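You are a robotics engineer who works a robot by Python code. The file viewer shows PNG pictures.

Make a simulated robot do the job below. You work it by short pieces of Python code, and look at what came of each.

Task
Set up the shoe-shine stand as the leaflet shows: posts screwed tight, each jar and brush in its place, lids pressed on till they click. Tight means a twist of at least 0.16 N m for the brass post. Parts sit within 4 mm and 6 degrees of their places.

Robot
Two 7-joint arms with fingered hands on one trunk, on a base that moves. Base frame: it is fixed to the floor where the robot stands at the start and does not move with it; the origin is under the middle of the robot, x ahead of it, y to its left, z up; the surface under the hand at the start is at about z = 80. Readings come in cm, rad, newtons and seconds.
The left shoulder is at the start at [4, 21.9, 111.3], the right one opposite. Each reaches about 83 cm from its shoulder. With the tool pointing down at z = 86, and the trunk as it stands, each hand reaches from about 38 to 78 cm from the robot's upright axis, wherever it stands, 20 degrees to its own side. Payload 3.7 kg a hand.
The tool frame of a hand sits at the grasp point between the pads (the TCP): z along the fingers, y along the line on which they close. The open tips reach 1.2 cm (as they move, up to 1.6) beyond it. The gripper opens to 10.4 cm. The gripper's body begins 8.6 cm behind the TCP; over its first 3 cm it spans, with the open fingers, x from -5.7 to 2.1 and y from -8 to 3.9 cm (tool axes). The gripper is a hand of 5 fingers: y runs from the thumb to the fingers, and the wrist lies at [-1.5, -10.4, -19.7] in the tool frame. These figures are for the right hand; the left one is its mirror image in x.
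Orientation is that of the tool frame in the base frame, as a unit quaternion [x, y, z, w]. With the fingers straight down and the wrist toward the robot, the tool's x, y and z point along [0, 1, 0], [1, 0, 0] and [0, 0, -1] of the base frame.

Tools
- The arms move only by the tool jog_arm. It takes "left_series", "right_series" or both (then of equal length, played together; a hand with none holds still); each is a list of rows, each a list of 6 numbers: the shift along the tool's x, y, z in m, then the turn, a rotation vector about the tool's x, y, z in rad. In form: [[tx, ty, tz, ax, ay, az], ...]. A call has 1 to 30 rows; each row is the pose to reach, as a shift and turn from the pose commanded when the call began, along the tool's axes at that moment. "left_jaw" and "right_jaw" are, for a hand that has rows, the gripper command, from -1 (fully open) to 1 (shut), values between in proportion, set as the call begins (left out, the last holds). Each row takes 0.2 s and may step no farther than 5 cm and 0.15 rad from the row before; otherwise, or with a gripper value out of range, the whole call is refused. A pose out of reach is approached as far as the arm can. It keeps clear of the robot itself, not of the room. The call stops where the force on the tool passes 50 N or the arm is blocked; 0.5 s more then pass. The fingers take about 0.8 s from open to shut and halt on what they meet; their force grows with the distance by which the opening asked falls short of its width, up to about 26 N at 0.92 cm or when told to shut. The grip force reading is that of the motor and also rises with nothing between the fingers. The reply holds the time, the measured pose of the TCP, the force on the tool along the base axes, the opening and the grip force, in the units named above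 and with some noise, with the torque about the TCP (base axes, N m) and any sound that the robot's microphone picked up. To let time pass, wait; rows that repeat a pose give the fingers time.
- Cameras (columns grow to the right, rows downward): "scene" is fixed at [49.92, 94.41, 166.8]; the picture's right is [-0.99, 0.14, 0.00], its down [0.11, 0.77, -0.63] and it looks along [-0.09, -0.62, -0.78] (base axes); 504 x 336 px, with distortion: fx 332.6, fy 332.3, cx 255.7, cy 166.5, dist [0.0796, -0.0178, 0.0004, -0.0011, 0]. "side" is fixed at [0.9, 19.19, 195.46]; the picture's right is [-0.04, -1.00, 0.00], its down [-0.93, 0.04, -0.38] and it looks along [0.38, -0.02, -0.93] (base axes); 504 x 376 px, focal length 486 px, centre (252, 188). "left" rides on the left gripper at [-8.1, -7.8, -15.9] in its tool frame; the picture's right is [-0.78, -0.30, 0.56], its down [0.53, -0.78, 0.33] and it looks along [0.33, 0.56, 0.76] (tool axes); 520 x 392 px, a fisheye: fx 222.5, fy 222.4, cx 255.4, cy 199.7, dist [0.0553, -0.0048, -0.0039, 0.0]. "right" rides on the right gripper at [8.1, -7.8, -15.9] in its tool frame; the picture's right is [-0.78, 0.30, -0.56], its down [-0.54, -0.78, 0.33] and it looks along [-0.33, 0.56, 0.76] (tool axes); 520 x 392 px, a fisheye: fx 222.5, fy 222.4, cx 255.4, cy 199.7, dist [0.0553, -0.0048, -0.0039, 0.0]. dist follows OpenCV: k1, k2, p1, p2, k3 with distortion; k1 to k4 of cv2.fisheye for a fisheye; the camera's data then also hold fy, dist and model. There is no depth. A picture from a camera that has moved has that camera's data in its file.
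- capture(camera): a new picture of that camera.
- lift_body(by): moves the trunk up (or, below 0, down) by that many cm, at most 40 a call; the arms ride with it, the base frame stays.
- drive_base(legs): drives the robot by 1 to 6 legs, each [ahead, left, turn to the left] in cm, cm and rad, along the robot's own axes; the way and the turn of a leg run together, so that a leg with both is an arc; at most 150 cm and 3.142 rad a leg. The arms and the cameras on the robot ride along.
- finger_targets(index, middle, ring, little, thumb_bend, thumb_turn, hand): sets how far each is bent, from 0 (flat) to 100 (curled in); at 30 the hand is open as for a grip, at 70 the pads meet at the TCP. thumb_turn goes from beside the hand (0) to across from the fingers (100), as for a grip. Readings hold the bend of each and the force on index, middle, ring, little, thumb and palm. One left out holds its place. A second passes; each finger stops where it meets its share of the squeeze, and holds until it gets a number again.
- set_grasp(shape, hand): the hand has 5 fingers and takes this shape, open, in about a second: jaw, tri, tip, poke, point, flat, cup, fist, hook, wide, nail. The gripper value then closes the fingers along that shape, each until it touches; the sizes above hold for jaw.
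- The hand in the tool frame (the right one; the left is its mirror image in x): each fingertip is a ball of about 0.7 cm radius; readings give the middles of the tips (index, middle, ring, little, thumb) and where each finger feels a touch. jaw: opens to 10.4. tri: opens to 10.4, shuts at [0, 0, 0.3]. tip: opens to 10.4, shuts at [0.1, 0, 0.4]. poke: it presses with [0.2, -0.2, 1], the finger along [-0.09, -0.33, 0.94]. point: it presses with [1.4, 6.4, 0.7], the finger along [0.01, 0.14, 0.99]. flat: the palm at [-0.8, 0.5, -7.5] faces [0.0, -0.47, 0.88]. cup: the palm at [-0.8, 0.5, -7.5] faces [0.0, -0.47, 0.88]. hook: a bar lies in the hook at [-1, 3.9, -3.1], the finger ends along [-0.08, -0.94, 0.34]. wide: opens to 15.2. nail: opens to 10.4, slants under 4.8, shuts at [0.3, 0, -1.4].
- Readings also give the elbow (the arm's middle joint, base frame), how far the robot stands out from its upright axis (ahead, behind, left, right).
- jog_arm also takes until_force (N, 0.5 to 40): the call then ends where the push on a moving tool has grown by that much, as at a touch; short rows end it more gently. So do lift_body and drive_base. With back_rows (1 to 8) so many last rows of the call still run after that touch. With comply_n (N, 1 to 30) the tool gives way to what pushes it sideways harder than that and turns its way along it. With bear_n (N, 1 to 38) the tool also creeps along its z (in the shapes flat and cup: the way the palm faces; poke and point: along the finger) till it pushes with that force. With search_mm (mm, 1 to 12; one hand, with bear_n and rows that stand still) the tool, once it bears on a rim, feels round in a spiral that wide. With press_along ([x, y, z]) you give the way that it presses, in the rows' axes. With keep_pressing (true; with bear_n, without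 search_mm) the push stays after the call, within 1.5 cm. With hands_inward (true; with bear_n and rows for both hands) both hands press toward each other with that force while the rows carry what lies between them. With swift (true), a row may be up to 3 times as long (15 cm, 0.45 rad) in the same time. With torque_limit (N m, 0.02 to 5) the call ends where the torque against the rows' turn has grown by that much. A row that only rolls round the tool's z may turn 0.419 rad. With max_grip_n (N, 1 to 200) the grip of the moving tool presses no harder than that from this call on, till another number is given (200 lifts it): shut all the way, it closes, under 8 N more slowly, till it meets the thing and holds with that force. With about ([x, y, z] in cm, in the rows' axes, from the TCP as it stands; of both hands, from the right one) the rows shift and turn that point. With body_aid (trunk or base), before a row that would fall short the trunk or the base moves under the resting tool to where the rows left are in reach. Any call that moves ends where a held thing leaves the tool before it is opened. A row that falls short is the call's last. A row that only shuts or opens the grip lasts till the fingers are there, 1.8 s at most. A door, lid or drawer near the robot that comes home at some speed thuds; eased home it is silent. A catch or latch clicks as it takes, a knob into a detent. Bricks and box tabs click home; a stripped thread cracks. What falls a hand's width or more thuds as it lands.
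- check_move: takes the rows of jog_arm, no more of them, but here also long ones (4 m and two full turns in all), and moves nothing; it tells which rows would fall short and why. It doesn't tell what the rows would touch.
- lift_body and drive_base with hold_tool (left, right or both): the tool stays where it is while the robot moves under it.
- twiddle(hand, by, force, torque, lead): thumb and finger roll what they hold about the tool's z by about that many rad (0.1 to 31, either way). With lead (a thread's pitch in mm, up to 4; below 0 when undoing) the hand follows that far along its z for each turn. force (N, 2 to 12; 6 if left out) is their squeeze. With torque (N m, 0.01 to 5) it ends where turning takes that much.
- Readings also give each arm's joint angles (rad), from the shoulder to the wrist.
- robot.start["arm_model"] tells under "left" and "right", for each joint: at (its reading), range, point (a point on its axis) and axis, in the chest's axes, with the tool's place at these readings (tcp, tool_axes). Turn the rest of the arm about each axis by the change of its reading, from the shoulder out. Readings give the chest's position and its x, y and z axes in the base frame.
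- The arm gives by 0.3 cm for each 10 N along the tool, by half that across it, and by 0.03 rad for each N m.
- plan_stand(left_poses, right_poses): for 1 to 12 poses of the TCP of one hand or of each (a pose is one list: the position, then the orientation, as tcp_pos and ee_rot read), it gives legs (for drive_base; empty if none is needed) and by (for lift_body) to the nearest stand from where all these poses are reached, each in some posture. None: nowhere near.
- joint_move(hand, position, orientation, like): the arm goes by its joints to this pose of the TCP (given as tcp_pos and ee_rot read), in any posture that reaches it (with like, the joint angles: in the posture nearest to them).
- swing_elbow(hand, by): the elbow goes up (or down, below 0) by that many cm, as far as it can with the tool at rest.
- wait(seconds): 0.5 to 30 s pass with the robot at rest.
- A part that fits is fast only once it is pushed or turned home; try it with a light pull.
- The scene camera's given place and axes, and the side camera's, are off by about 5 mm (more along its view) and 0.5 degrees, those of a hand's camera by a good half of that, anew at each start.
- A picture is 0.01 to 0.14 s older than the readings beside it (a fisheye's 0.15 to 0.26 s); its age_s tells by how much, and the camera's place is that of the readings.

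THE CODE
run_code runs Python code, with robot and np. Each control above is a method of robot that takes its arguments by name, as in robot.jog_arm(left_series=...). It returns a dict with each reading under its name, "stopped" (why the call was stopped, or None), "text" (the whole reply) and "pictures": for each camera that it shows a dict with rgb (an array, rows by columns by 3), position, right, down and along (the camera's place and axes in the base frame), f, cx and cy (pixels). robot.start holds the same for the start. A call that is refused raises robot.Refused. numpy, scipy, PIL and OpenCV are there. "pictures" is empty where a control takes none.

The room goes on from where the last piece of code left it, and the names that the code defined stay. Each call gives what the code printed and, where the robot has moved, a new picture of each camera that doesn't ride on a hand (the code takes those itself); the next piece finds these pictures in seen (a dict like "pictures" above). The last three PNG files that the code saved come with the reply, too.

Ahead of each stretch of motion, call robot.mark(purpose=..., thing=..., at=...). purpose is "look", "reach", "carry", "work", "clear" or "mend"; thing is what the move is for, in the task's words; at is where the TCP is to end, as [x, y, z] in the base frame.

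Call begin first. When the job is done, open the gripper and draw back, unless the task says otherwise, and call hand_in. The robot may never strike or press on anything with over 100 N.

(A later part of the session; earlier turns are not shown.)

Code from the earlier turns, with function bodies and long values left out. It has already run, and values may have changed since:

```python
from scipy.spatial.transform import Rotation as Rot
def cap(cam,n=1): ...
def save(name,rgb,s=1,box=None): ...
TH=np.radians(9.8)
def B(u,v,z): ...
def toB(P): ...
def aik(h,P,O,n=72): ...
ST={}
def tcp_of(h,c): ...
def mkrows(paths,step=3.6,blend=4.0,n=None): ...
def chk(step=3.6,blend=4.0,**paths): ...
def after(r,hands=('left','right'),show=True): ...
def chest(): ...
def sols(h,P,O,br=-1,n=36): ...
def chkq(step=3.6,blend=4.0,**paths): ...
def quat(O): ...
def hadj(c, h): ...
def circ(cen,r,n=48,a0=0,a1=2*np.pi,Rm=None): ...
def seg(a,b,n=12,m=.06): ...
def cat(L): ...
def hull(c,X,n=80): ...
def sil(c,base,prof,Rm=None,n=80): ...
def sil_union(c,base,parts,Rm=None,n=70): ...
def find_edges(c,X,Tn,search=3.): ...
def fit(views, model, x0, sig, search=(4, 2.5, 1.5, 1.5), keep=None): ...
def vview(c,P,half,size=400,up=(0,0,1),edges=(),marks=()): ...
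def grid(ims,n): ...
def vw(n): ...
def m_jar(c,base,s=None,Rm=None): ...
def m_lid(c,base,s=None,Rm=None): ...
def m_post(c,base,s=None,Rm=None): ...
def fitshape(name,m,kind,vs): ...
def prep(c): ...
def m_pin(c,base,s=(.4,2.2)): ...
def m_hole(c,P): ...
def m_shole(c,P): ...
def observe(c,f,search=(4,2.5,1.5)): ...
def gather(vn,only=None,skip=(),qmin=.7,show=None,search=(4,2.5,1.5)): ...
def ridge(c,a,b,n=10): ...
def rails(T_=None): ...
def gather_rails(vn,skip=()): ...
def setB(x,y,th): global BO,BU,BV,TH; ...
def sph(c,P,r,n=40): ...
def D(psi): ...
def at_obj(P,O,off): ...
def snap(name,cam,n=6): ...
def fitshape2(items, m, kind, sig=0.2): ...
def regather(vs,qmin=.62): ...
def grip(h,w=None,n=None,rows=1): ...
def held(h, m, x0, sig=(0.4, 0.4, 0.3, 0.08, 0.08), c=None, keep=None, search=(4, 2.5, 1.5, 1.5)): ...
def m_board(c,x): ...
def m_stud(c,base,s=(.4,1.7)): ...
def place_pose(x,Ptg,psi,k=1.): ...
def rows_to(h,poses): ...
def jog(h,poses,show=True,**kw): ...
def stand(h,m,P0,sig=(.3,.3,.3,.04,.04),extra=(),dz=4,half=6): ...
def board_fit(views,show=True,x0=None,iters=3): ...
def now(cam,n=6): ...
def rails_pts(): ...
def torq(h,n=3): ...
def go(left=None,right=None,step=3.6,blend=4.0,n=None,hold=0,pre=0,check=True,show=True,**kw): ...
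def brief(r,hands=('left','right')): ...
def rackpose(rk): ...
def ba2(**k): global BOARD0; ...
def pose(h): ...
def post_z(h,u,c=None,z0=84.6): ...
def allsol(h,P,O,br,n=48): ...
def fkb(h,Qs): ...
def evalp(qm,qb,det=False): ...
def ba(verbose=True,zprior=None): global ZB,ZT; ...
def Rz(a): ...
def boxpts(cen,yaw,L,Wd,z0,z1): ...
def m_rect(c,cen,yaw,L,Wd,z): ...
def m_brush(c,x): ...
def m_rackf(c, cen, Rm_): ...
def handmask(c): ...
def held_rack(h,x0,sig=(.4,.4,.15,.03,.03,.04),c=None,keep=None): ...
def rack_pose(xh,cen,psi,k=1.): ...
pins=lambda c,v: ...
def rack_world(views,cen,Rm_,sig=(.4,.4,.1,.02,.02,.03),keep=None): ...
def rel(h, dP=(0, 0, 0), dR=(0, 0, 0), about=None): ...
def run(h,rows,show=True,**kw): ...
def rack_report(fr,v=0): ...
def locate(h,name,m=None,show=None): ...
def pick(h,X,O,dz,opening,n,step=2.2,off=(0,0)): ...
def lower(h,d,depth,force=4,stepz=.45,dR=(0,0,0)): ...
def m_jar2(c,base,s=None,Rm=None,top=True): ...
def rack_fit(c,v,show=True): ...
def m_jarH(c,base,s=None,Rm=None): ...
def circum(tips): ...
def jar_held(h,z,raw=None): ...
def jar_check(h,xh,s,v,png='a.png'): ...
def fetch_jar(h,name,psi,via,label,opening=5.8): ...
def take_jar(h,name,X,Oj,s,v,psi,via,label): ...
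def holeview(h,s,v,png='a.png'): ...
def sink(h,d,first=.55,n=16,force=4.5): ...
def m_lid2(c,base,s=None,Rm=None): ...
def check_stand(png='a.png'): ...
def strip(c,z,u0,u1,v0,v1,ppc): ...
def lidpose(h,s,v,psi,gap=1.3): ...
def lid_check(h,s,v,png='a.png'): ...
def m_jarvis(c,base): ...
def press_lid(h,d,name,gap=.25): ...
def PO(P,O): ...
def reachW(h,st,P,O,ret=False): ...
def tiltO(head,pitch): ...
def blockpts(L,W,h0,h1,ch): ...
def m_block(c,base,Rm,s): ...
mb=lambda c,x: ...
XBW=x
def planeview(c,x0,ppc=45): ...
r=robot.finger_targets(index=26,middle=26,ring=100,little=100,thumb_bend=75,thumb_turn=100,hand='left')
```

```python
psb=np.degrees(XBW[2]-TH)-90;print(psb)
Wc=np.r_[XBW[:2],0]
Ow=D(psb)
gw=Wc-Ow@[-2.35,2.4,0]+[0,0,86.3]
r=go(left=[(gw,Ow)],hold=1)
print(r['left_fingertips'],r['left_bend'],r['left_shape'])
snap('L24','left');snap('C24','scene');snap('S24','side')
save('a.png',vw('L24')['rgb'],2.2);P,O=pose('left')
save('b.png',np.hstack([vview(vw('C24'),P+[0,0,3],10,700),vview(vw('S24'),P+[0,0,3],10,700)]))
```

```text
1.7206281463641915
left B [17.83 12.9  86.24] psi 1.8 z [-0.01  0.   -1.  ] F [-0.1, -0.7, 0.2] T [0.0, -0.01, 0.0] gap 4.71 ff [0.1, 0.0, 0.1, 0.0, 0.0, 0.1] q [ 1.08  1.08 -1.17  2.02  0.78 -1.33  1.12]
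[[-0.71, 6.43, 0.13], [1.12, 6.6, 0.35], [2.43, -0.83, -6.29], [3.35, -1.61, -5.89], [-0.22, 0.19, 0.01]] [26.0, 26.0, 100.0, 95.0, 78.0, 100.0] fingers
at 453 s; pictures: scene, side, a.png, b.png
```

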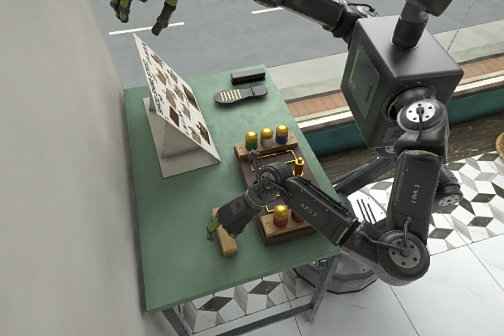

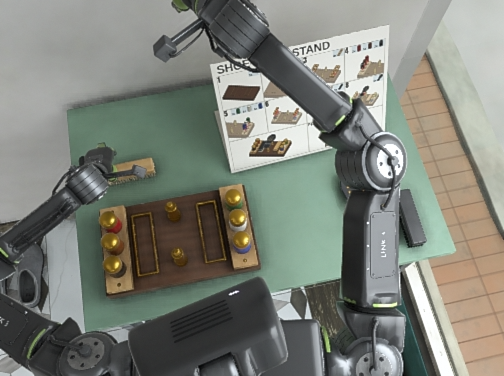

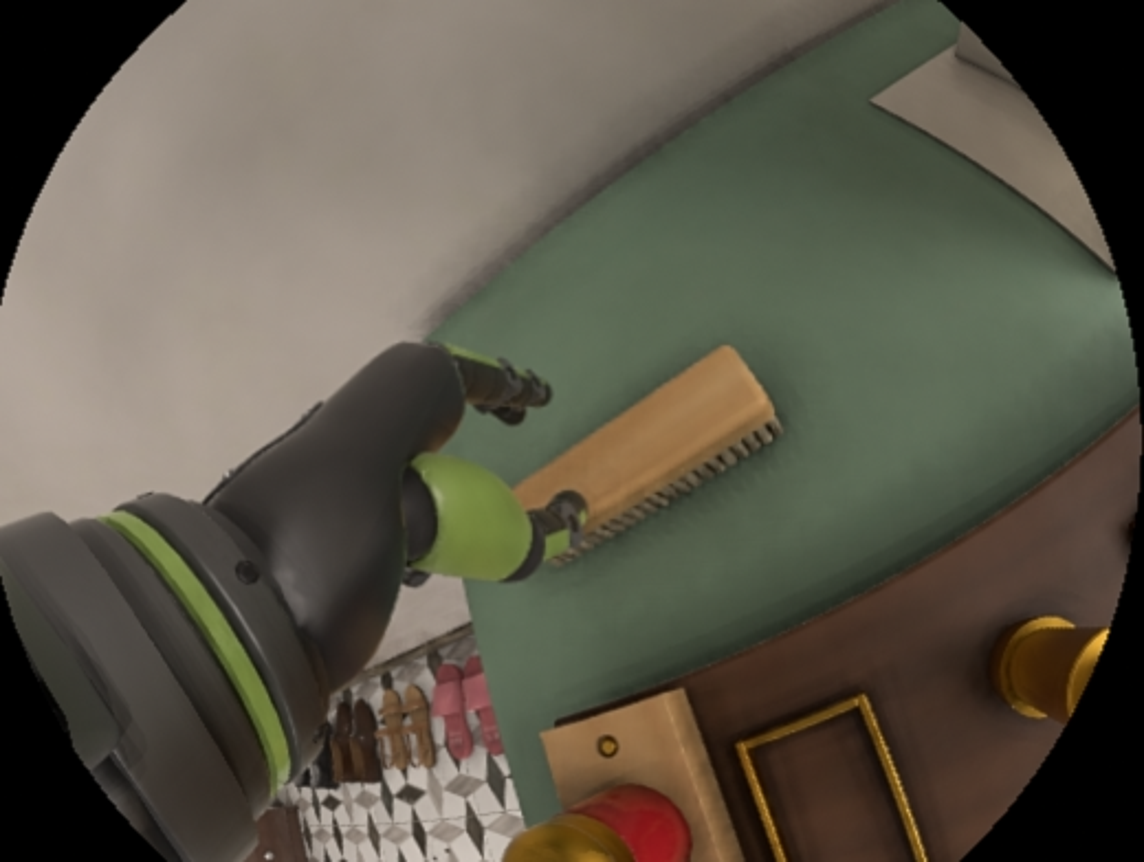

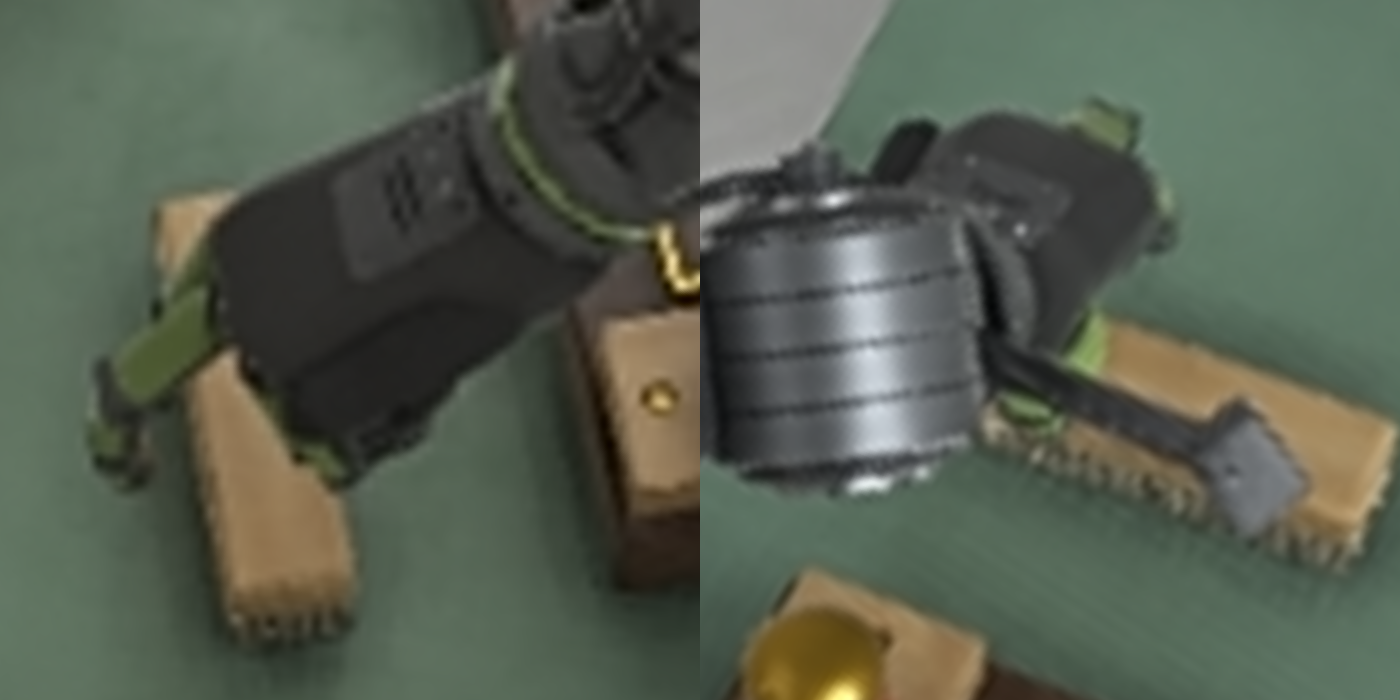

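```python
SB=XBW[3:8].copy()
def brush_in_tool(h,x0,sig=(.3,.3,.02,.03,.001,.001),show=None,keep=None,s=None):
    # x: base centre in tool (3), yaw about tool z, roll about long axis, pitch
    s=SB if s is None else s
    raw=prep(cap(h,6));cc=hadj(raw,h);P,O=tcp_of(h,raw)
    def fr(x): return P+O@x[:3],O@Rot.from_rotvec([x[4],x[5],0]).as_matrix()@Rz(x[3])@np.diag([1,-1,-1.])
    mod=lambda c,x:m_block(c,*fr(x),s)
    x,q=fit([cc],mod,x0,sig,keep=keep);print('brush in tool',x[:3],'yaw,roll,pitch deg',np.degrees(x[3:]),'q %.2f'%q)
    if show: save(show,np.clip(vview(cc,fr(x)[0]+[0,0,2],10,900,edges=[mod(cc,x)])*1.3,0,255))
    return x,cc,fr(x),(P,O)
P,O=pose('left')
x0=np.r_[O.T@(np.r_[XBW[:2],80.3]-P),0,0,0];print(x0)
x,cc,fr,(P1,O1)=brush_in_tool('left',x0,show='a.png')
dxy=O1@(np.r_[x[:2],0]-[-2.35,3.25,0])
g=np.r_[P[:2]+dxy[:2],83.05]
robot.mark(purpose='reach',thing='wooden brush',at=g.tolist())
r=go(left=[(np.r_[g[:2],85.6],Ow),(g,Ow)],step=1.6,blend=.6,hold=1)
x,cc,fr,_=brush_in_tool('left',[-2.35,3.25,2.75,0,0,0],sig=(.3,.3,.1,.03,.001,.001),show='b.png')
```

```text
[-2.38  2.61  5.92  0.    0.    0.  ]
brush in tool [-2.35  2.57  5.92] yaw,roll,pitch deg [-0.01  0.    0.  ] q 0.76
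left B [17.2  12.96 83.14] psi 1.8 z [ 0. -0. -1.] F [0.6, -0.2, -0.3] T [0.02, 0.0, -0.01] gap 4.7 ff [0.0, 0.0, 0.0, 0.1, 0.0, 0.1] q [ 1.03  1.1  -1.23  2.02  0.7  -1.26  1.18]
brush in tool [-2.45  3.12  2.89] yaw,roll,pitch deg [0.12 0.   0.  ] q 0.63
at 454 s; pictures: scene, side, a.png, b.png
```

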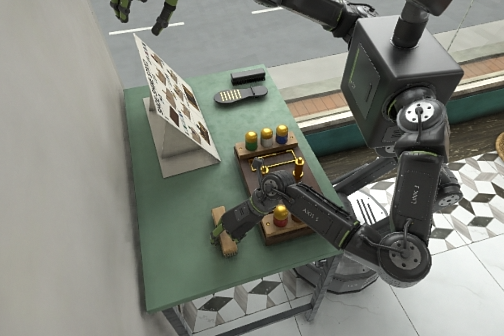

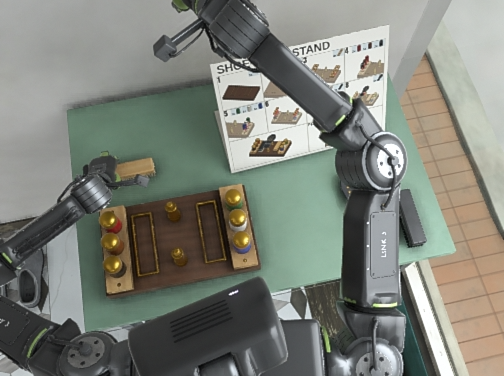

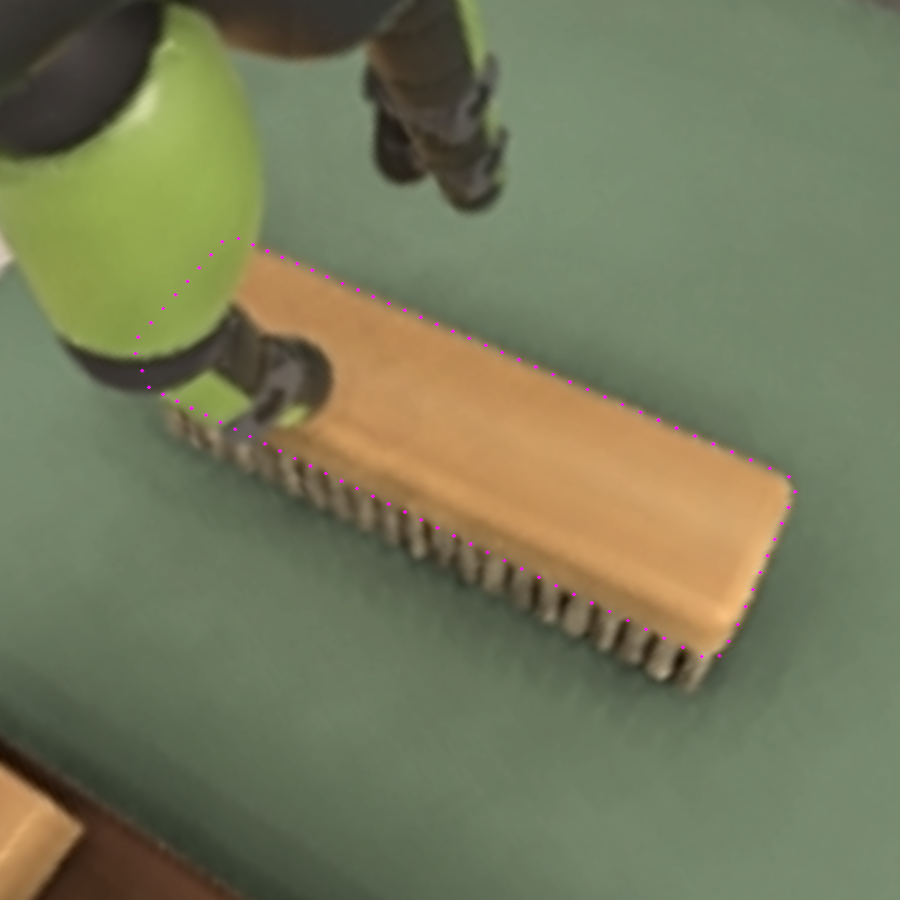

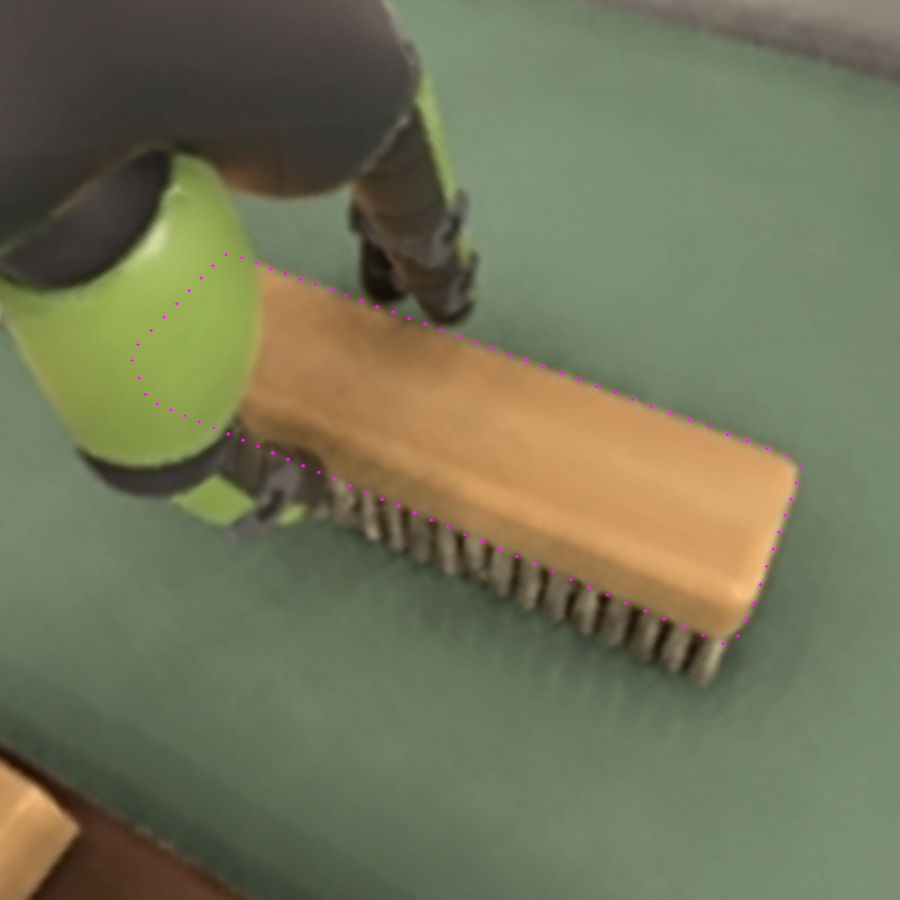

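```python
r=robot.finger_targets(index=38,middle=38,thumb_bend=83,hand='left');after(r,('left',));print(r['left_fingertips'],r['left_bend'],r['left_grip_force'])
x,cc,fr,_=brush_in_tool('left',[-2.45,3.12,2.85,0,0,0],sig=(.3,.3,.1,.03,.001,.001),show='b.png')
```

```text
+ left_mean force [-0.24, -0.15, 0.44]
 + left_touch [[-0.72, 5.95, -0.52], [1.18, 5.63, 0.33], None, None, [-0.68, 1.97, -0.61]]
left B [17.26 13.09 83.24] psi 1.7 z [ 0. -0. -1.] F [-0.5, -0.1, -0.8] T [0.0, -0.03, -0.03] gap 3.75 ff [4.7, 11.8, 0.0, 0.0, 17.0, 0.0] q [ 1.03  1.1  -1.23  2.03  0.7  -1.26  1.18]
[[-0.62, 6.74, -0.07], [1.3, 6.04, 0.37], [2.52, -0.84, -6.2], [3.6, -1.03, -6.66], [-0.67, 1.5, -0.71]] [24.0, 30.0, 100.0, 100.0, 86.0, 100.0] 16.7
brush in tool [-2.53  3.12  2.84] yaw,roll,pitch deg [ 0.56 -0.    0.  ] q 0.22
at 455 s; pictures: scene, side, b.png
```

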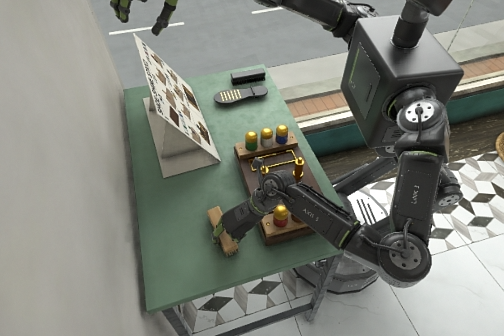

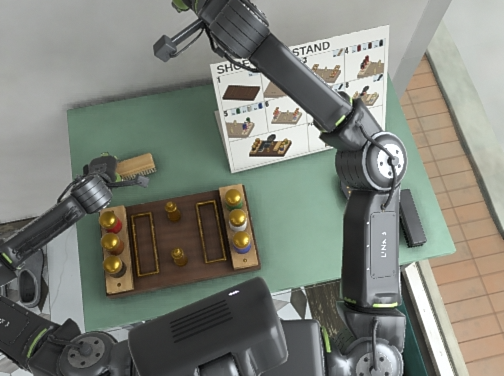

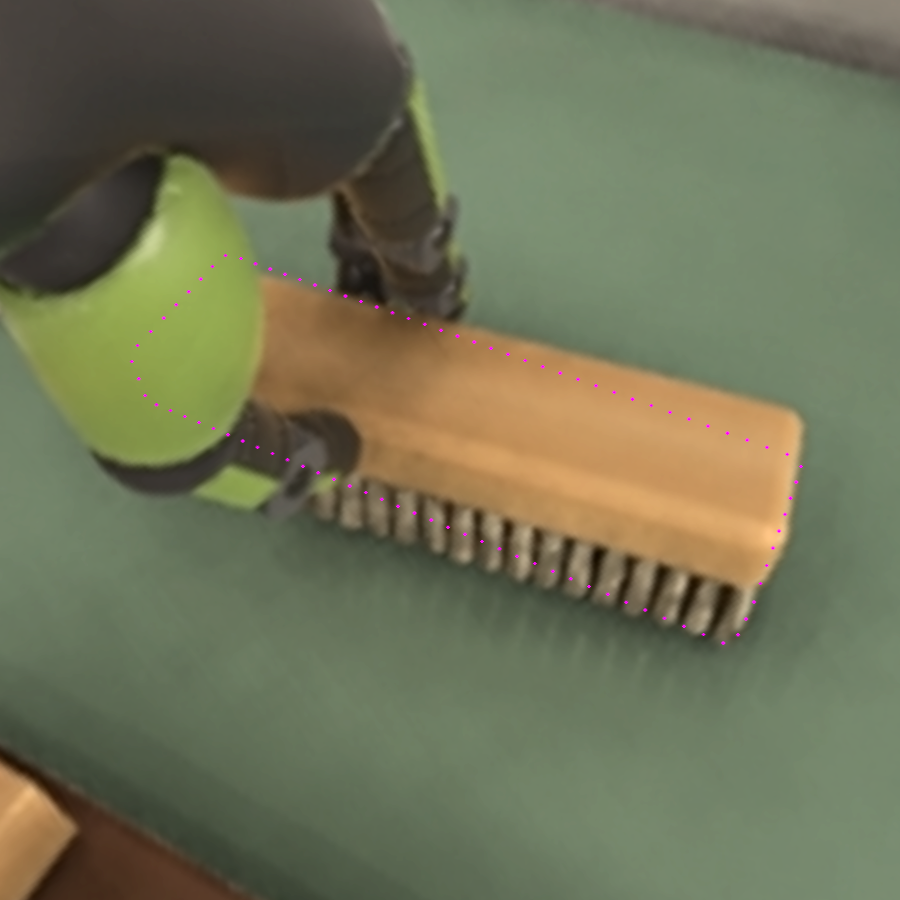

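```python
cs_=[now('left'),now('side'),now('scene')]
def mb6(c,x): return m_block(c,x[:3],Rz(x[3])@Rot.from_rotvec([x[4],x[5],0]).as_matrix(),SB)
x0=np.r_[XBW[0]+.8,XBW[1],80.4,XBW[2]+.2,0,0]
best=[]
for dx in(.4,.8,1.2):
  for dy in(.1,.17,.25):
    x,q=fit(cs_[:1],mb6,np.r_[XBW[0]+dx,XBW[1],80.4,XBW[2]+dy,0,0],[.5,.5,.2,.1,.1,.01],(6,4,2.5,1.5));best.append((q,x))
q,x=max(best,key=lambda t:t[0]);print(q,x[:3],np.degrees(x[3:]))
save('a.png',np.hstack([np.clip(vview(c,x[:3]+[0,0,2],10,640,edges=[mb6(c,x)])*1.25,0,255) for c in cs_]))
```

```text
0.7111111111111111 [52.54 48.44 80.08] [106.84  25.18   0.18]
at 455 s; pictures: a.png
```

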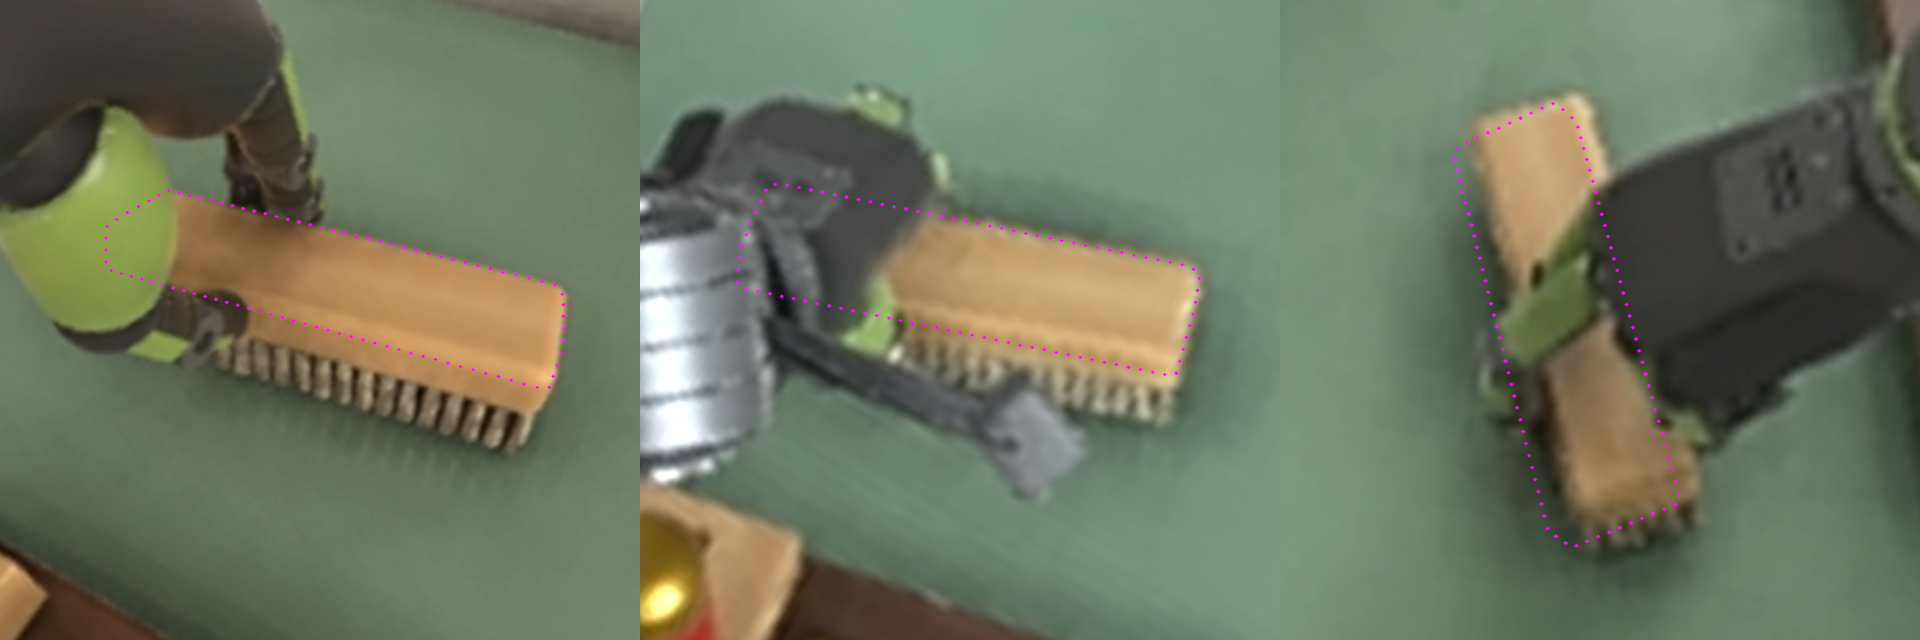

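```python
robot.mark(purpose='mend',thing='wooden brush (grip anew)',at=pose('left')[0].tolist())
r=robot.finger_targets(index=24,middle=25,thumb_bend=72,hand='left');after(r,('left',));print(r['left_fingertips'],r['left_bend'],r['left_grip_force'])
cs_=[now('left'),now('side'),now('scene')]
best=[]
for dx in(0,.4,.8):
  for dy in(.03,.1,.17):
    x,q=fit(cs_[:1],mb6,np.r_[XBW[0]+dx,XBW[1],80.3,XBW[2]+dy,0,0],[.5,.5,.05,.1,.002,.002],(6,4,2.5,1.5));best.append((q,x))
q,xw=max(best,key=lambda t:t[0]);print(q,xw[:3],np.degrees(xw[3:]))
save('a.png',np.hstack([np.clip(vview(c,xw[:3]+[0,0,2],10,640,edges=[mb6(c,xw)])*1.25,0,255) for c in cs_]))
P,O=pose('left');print(O.T@(xw[:3]-P))
```

```text
+ left_mean force [0.07, 0.25, 0.2]
left B [17.29 13.12 83.21] psi 1.8 z [ 0. -0. -1.] F [0.2, 0.2, 0.0] T [0.01, 0.04, -0.03] gap 5.82 ff [0.1, 0.0, 0.0, 0.1, 0.1, 0.0] q [ 1.03  1.1  -1.23  2.02  0.7  -1.26  1.18]
[[-0.71, 6.72, -0.05], [1.1, 6.78, 0.3], [2.52, -0.84, -6.2], [3.6, -1.03, -6.66], [0.02, -0.57, 0.22]] [24.0, 25.0, 100.0, 100.0, 74.0, 100.0] 0.1
0.7666666666666667 [52.95 48.81 80.29] [107.31   0.01  -0.  ]
[-2.42  3.66  2.91]
at 456 s; pictures: scene, side, a.png
```

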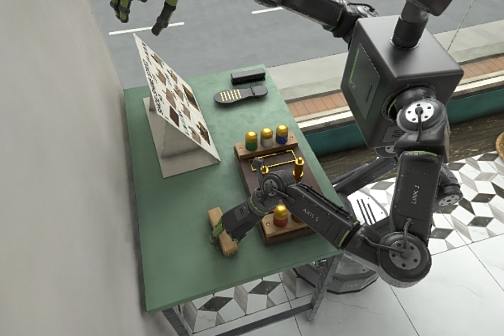

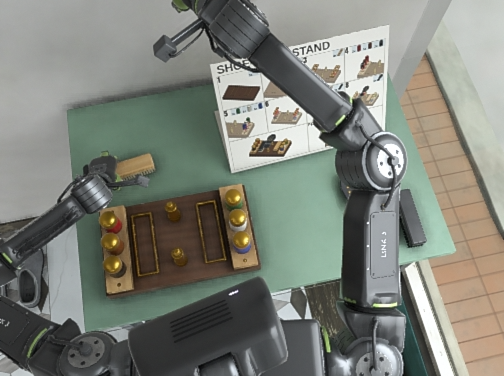

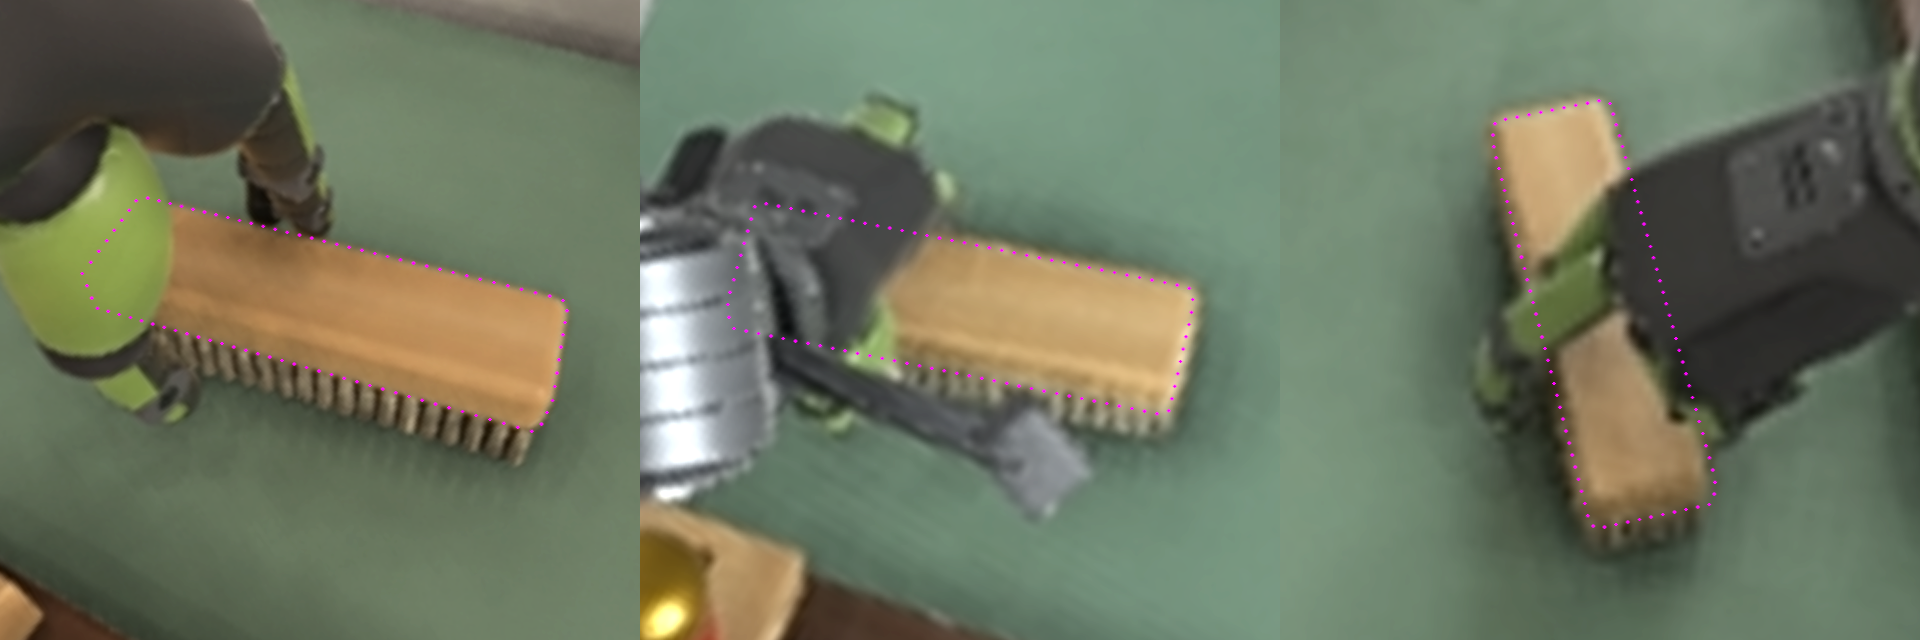

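```python
psb=np.degrees(xw[3]-TH)-90;Ow=D(psb);print(psb)
x,cc,fr,(P1,O1)=brush_in_tool('left',[-2.42,3.66,2.9,-np.radians(6.6),0,0],sig=(.3,.3,.03,.03,.001,.001))
P,O=pose('left');cen=P+O@x[:3]
g=np.r_[(cen-Ow@[-2.35,2.3,0])[:2],83.2]
robot.mark(purpose='mend',thing='wooden brush (grip anew)',at=g.tolist())
r=go(left=[(g,Ow)],n=3,hold=1,max_grip_n=12)
print(r['left_fingertips'],r['left_shape'])
x,cc,fr,_=brush_in_tool('left',[-2.35,2.3,2.9,0,0,0],sig=(.3,.3,.03,.03,.001,.001),show='a.png')
```

```text
8.397096804736478
brush in tool [-2.42  3.78  2.9 ] yaw,roll,pitch deg [-6.34  0.    0.  ] q 0.77
left B [18.46 12.61 83.09] psi 8.5 z [-0. -0. -1.] F [0.0, -0.3, 0.0] T [0.02, 0.02, 0.0] gap 5.41 ff [0.0, 0.1, 0.0, 0.0, 0.4, 0.1] q [ 1.04  1.02 -1.22  1.97  0.67 -1.35  1.27]
[[-0.71, 6.72, -0.05], [1.1, 6.78, 0.3], [2.52, -0.84, -6.2], [3.6, -1.03, -6.66], [-0.19, -0.11, -0.05]] fingers
brush in tool [-2.34  2.46  2.9 ] yaw,roll,pitch deg [0.39 0.   0.  ] q 0.69
at 458 s; pictures: scene, side, a.png
```

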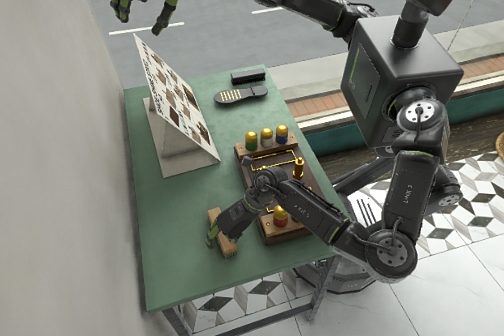

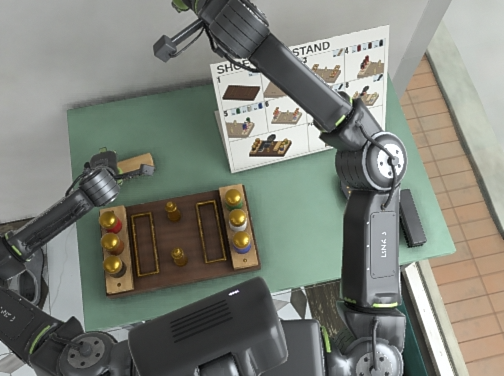

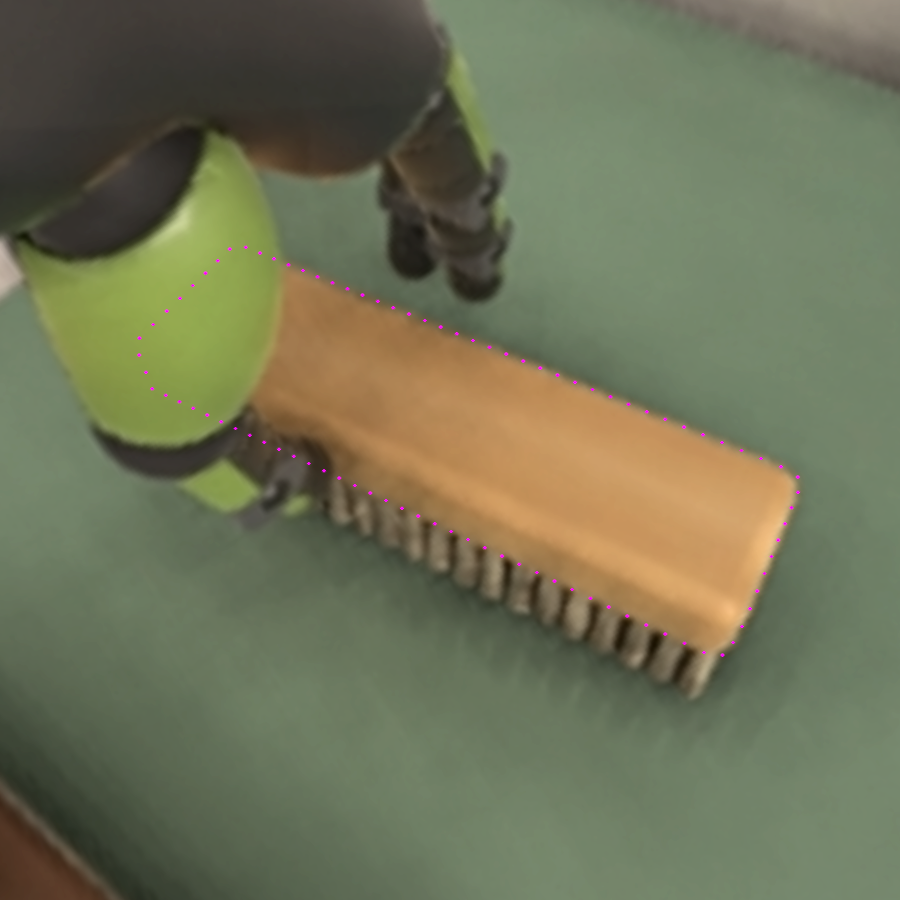

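```python
r=robot.finger_targets(index=45,middle=45,thumb_bend=73,hand='left');after(r,('left',));print(r['left_fingertips'],r['left_bend'],r['left_grip_force'])
x,cc,fr,_=brush_in_tool('left',[-2.34,2.46,2.9,0,0,0],sig=(.3,.3,.03,.03,.03,.001),show='a.png')
```

```text
+ left_mean force [-0.23, -0.04, 0.22]
 + left_touch [[-0.76, 4.3, 0.08], [1.06, 4.31, 0.55], None, None, [-0.21, 0.42, -0.06]]
left B [18.46 12.62 83.08] psi 8.3 z [-0. -0. -1.] F [-0.4, 0.6, 0.1] T [0.03, -0.01, -0.01] gap 3.61 ff [1.5, 3.2, 0.0, 0.1, 4.4, 0.0] q [ 1.04  1.03 -1.22  1.97  0.67 -1.35  1.27]
[[-0.58, 4.9, 0.45], [1.05, 4.73, 0.5], [2.52, -0.84, -6.2], [3.6, -1.03, -6.66], [-0.19, -0.11, -0.05]] [38.0, 38.0, 100.0, 100.0, 72.0, 100.0] 4.8
brush in tool [-2.37  2.47  2.9 ] yaw,roll,pitch deg [-0.62  0.   -0.  ] q 0.72
at 459 s; pictures: scene, side, a.png
```

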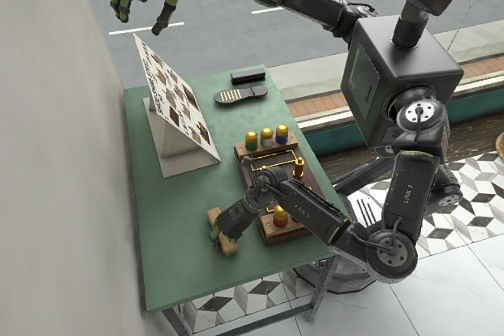

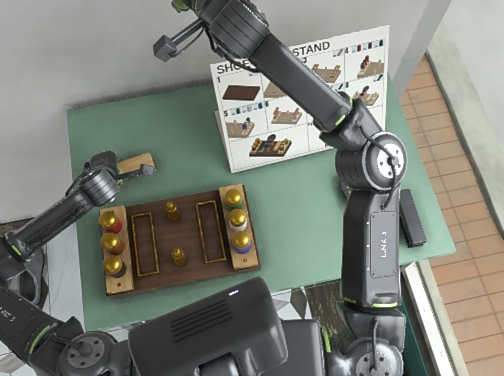

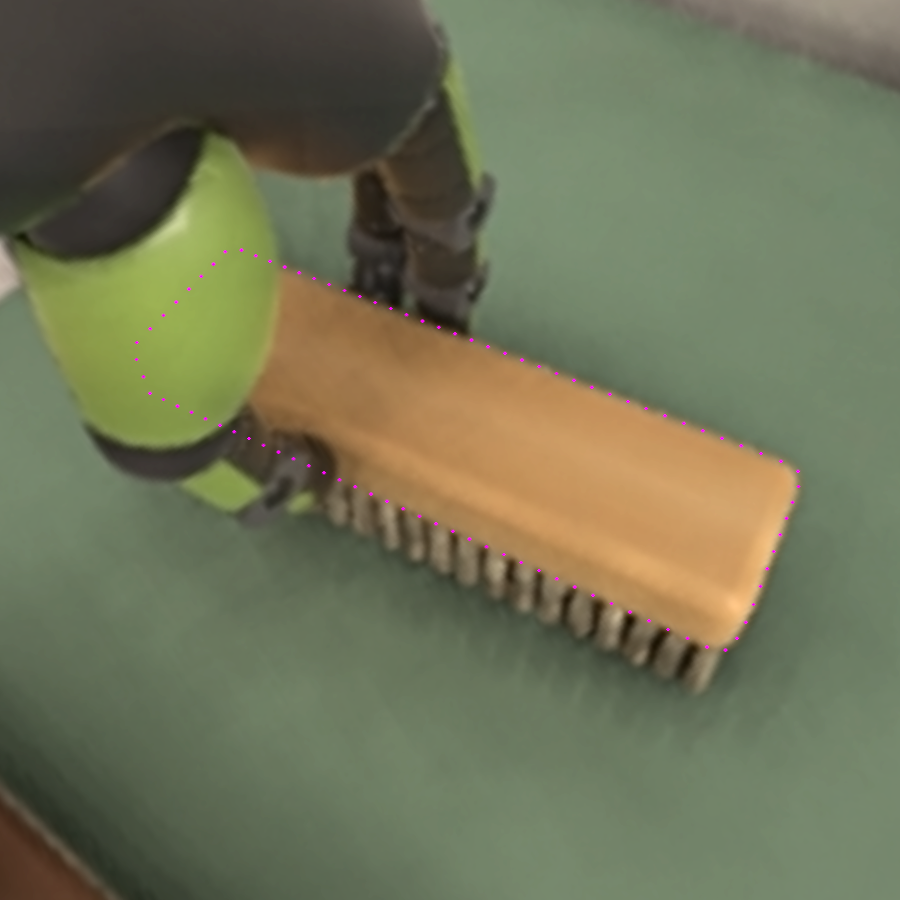

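```python
robot.mark(purpose='carry',thing='wooden brush',at=B(2.37,-5.3,87).tolist())
r=run('left',[rel('left',[0,0,z]) for z in(.4,1.2,2.2,2.8,3,3)])
print(r['left_fingertips'],r['left_bend'],r['left_grip_force'])
xh,cc,fr,_=brush_in_tool('left',[-2.37,2.47,2.9,0,0,0],sig=(.3,.3,.1,.03,.05,.05),show='a.png')
```

```text
+ left_touch [[-0.54, 4.12, 0.44], [1.05, 4.04, 0.53], None, None, [-0.21, 0.18, 0.12]]
left B [18.44 12.65 86.14] psi 8.5 z [-0. -0. -1.] F [0.4, 0.2, -1.5] T [0.04, 0.04, 0.01] gap 3.51 ff [3.4, 3.2, 0.0, 0.0, 6.6, 0.1] q [ 1.09  1.03 -1.19  2.    0.73 -1.42  1.24]
[[-0.63, 4.61, 0.48], [1.09, 4.58, 0.56], [2.52, -0.84, -6.2], [3.6, -1.03, -6.66], [-0.14, -0.36, 0.11]] [40.0, 39.0, 100.0, 100.0, 72.0, 100.0] 7.2
brush in tool [-2.04  1.9   3.02] yaw,roll,pitch deg [0.59 2.54 4.92] q 0.68
at 460 s; pictures: scene, side, a.png
```

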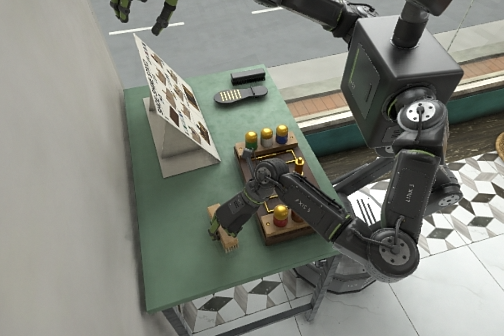

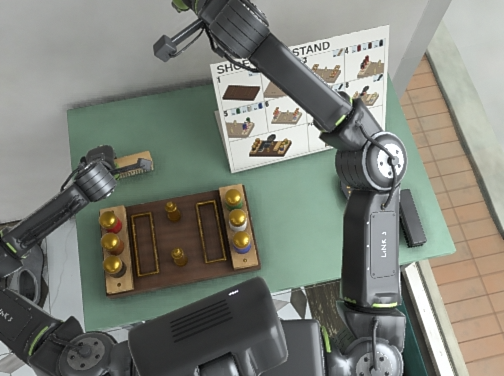

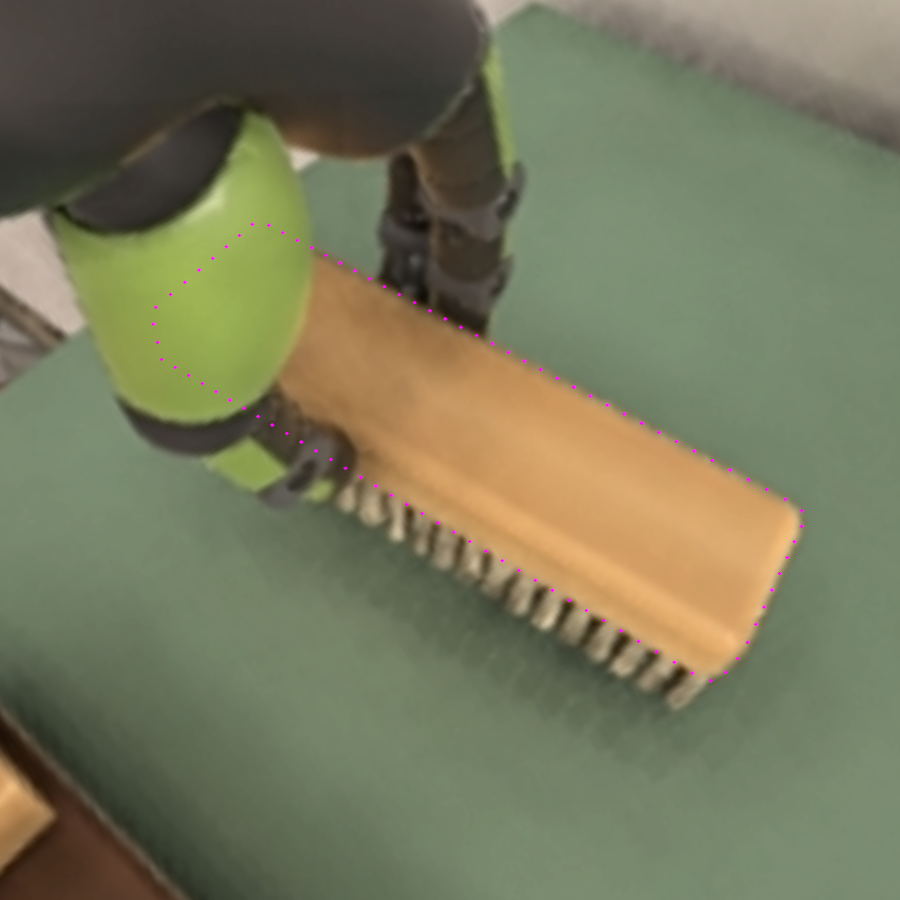

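```python
r=run('left',[[0]*6],show=False,max_grip_n=18)
r=robot.finger_targets(index=51,middle=50,thumb_bend=77,hand='left');after(r,('left',));print(r['left_fingertips'],r['left_bend'],r['left_grip_force'])
xh,cc,fr,_=brush_in_tool('left',xh,sig=(.3,.3,.1,.03,.05,.05),show='a.png')
```

```text
+ left_mean force [-0.26, -0.16, -0.89]
 + left_touch [[-0.53, 4.18, 0.44], [1.23, 4.29, 0.54], None, None, [0.21, 0.37, 0.19]]
left B [18.43 12.65 86.18] psi 8.3 z [-0. -0. -1.] F [-0.1, -0.5, -1.1] T [-0.01, 0.0, 0.0] gap 3.4 ff [6.5, 7.7, 0.0, 0.1, 14.2, 0.0] q [ 1.09  1.03 -1.19  2.    0.73 -1.42  1.24]
[[-0.63, 4.61, 0.48], [1.07, 4.68, 0.52], [2.52, -0.84, -6.2], [3.6, -1.03, -6.66], [0.21, -0.12, 0.24]] [39.0, 39.0, 100.0, 100.0, 78.0, 100.0] 14.2
brush in tool [-1.98  1.89  3.04] yaw,roll,pitch deg [-1.89  4.73  6.08] q 0.69
at 462 s; pictures: scene, side, a.png
```

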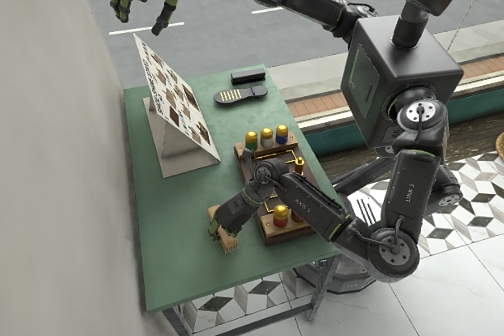

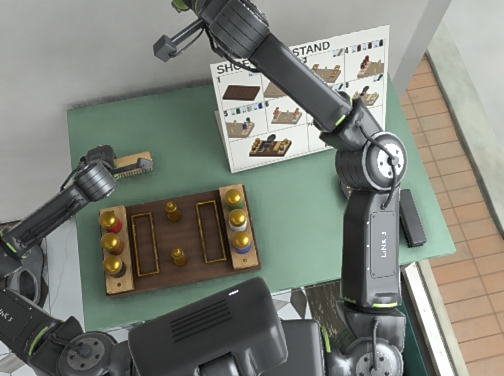

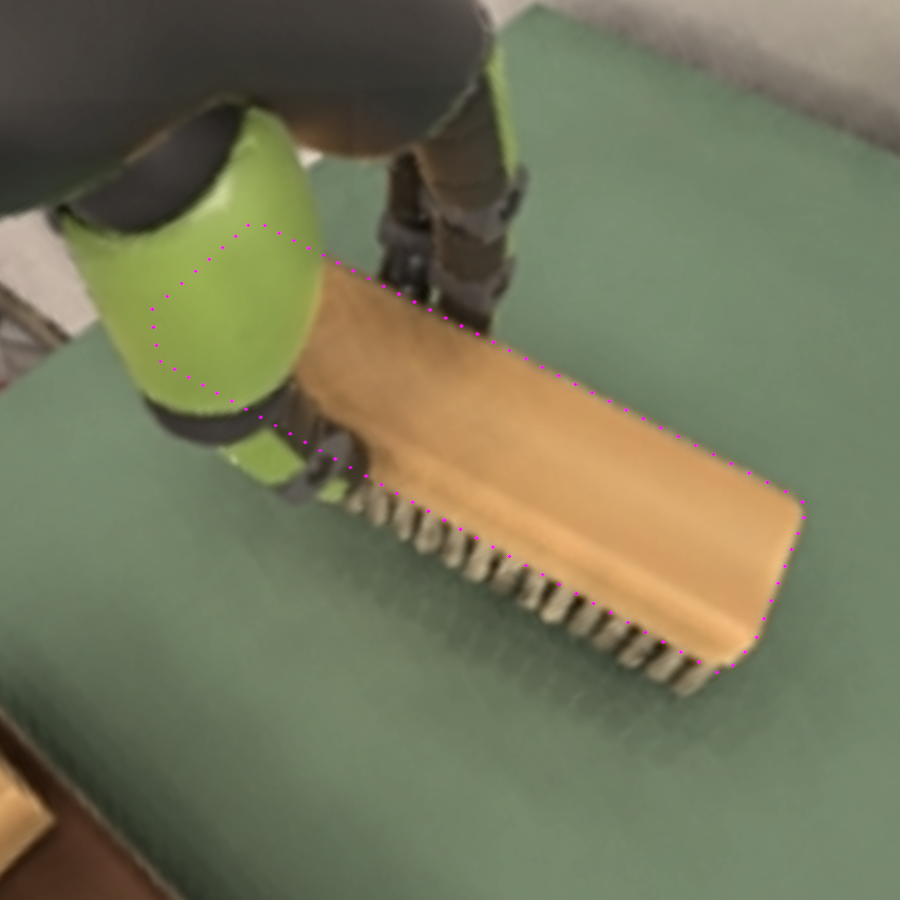

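```python
def brush_pose(x,Ptg,psi):
    Rin=Rot.from_rotvec([x[4],x[5],0]).as_matrix()@Rz(x[3]);O=D(psi)@Rin.T;return np.asarray(Ptg)-O@x[:3],O
def jar_clear(P,O,links,r=.85):
    pts=np.vstack([np.linspace(a,b,12) for L in links for a,b in zip(L[:-1],L[1:])]);X=np.array([toB(P+O@p) for p in pts]);best=9
    for s in(-5.19,0,5.19):
        for v in(14.38,-14.38):
            rho=np.hypot(X[:,0]-s,X[:,1]-v);a=np.linspace(0,np.pi/2,12);prof=np.vstack([np.c_[np.full(12,1.97),np.linspace(86,90.9,12)],np.c_[1.92*np.cos(a),90.9+1.15*np.sin(a)]])
            best=min(best,np.hypot(rho[:,None]-prof[:,0],X[:,2:3]-prof[:,1]).min()-r)
    return best
FL=[np.array([(x,4.65,.5),(x,5.7,-1.7),(x,6.1,-4.3),(x,3.3,-8)]) for x in(-.63,1.07)]
xe=np.r_[xh[:3],np.radians([-1.2,4,5.7])]
for z in(84.2,85.2,86.2,88.4):
    P,O=brush_pose(xe,B(0,-7.785,z),-90);print(z,toB(P),'clear %.2f'%jar_clear(P,O,FL))
PH,OH=brush_pose(xe,B(0,-7.785,87.2),-90);pl=toB(pose('left')[0])
Lp=[(B(pl[0],pl[1],95),pose('left')[1]),(B(13,2,99.5),D(-50)),(np.r_[PH[:2],99.5],OH),(PH,OH)]
print(chkq(left=Lp,blend=3,step=3))
robot.mark(purpose='carry',thing='wooden brush',at=PH.tolist())
r=go(left=Lp,blend=3,step=3,hold=2)
print(r['left_fingertips'],r['left_grip_force'])
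xh,cc,fr,_=brush_in_tool('left',xe,sig=(.3,.3,.1,.03,.05,.05),show='a.png')
snap('L25','left');snap('S25','side');snap('C25','scene')
save('b.png',np.hstack([np.clip(vview(vw(n),B(0,-7.8,88),11,800,edges=[m_block(vw(n),*fr,SB)])*1.2,0,255) for n in('S25','C25')]))
```

```text
84.2 [ 2.31 -5.75 86.89] clear 0.43
85.2 [ 2.31 -5.75 87.89] clear 0.55
86.2 [ 2.31 -5.75 88.89] clear 0.67
88.4 [ 2.31 -5.75 91.09] clear 1.36
every row is in reach
 + left_mean force [-0.13, -0.19, -0.69]
 + left_touch [[-0.48, 4.26, 0.48], [1.24, 4.3, 0.53], None, None, [0.2, 0.33, 0.18]]
left B [ 2.32 -5.81 89.7 ] psi -91.1 z [-0.09 -0.08 -0.99] F [-0.1, -0.2, -1.0] T [0.07, 0.01, 0.01] gap 3.39 ff [6.3, 7.8, 0.0, 0.0, 14.1, 0.0] q [ 1.08  0.83 -1.08  2.06  1.64 -1.16 -0.32]
[[-0.63, 4.61, 0.48], [1.07, 4.8, 0.5], [2.52, -0.84, -6.2], [3.6, -1.03, -6.66], [0.3, -0.2, 0.28]] 14.2
brush in tool [-1.73  1.75  3.06] yaw,roll,pitch deg [-1.18  3.95  5.58] q 0.17
at 468 s; pictures: scene, side, a.png, b.png
```

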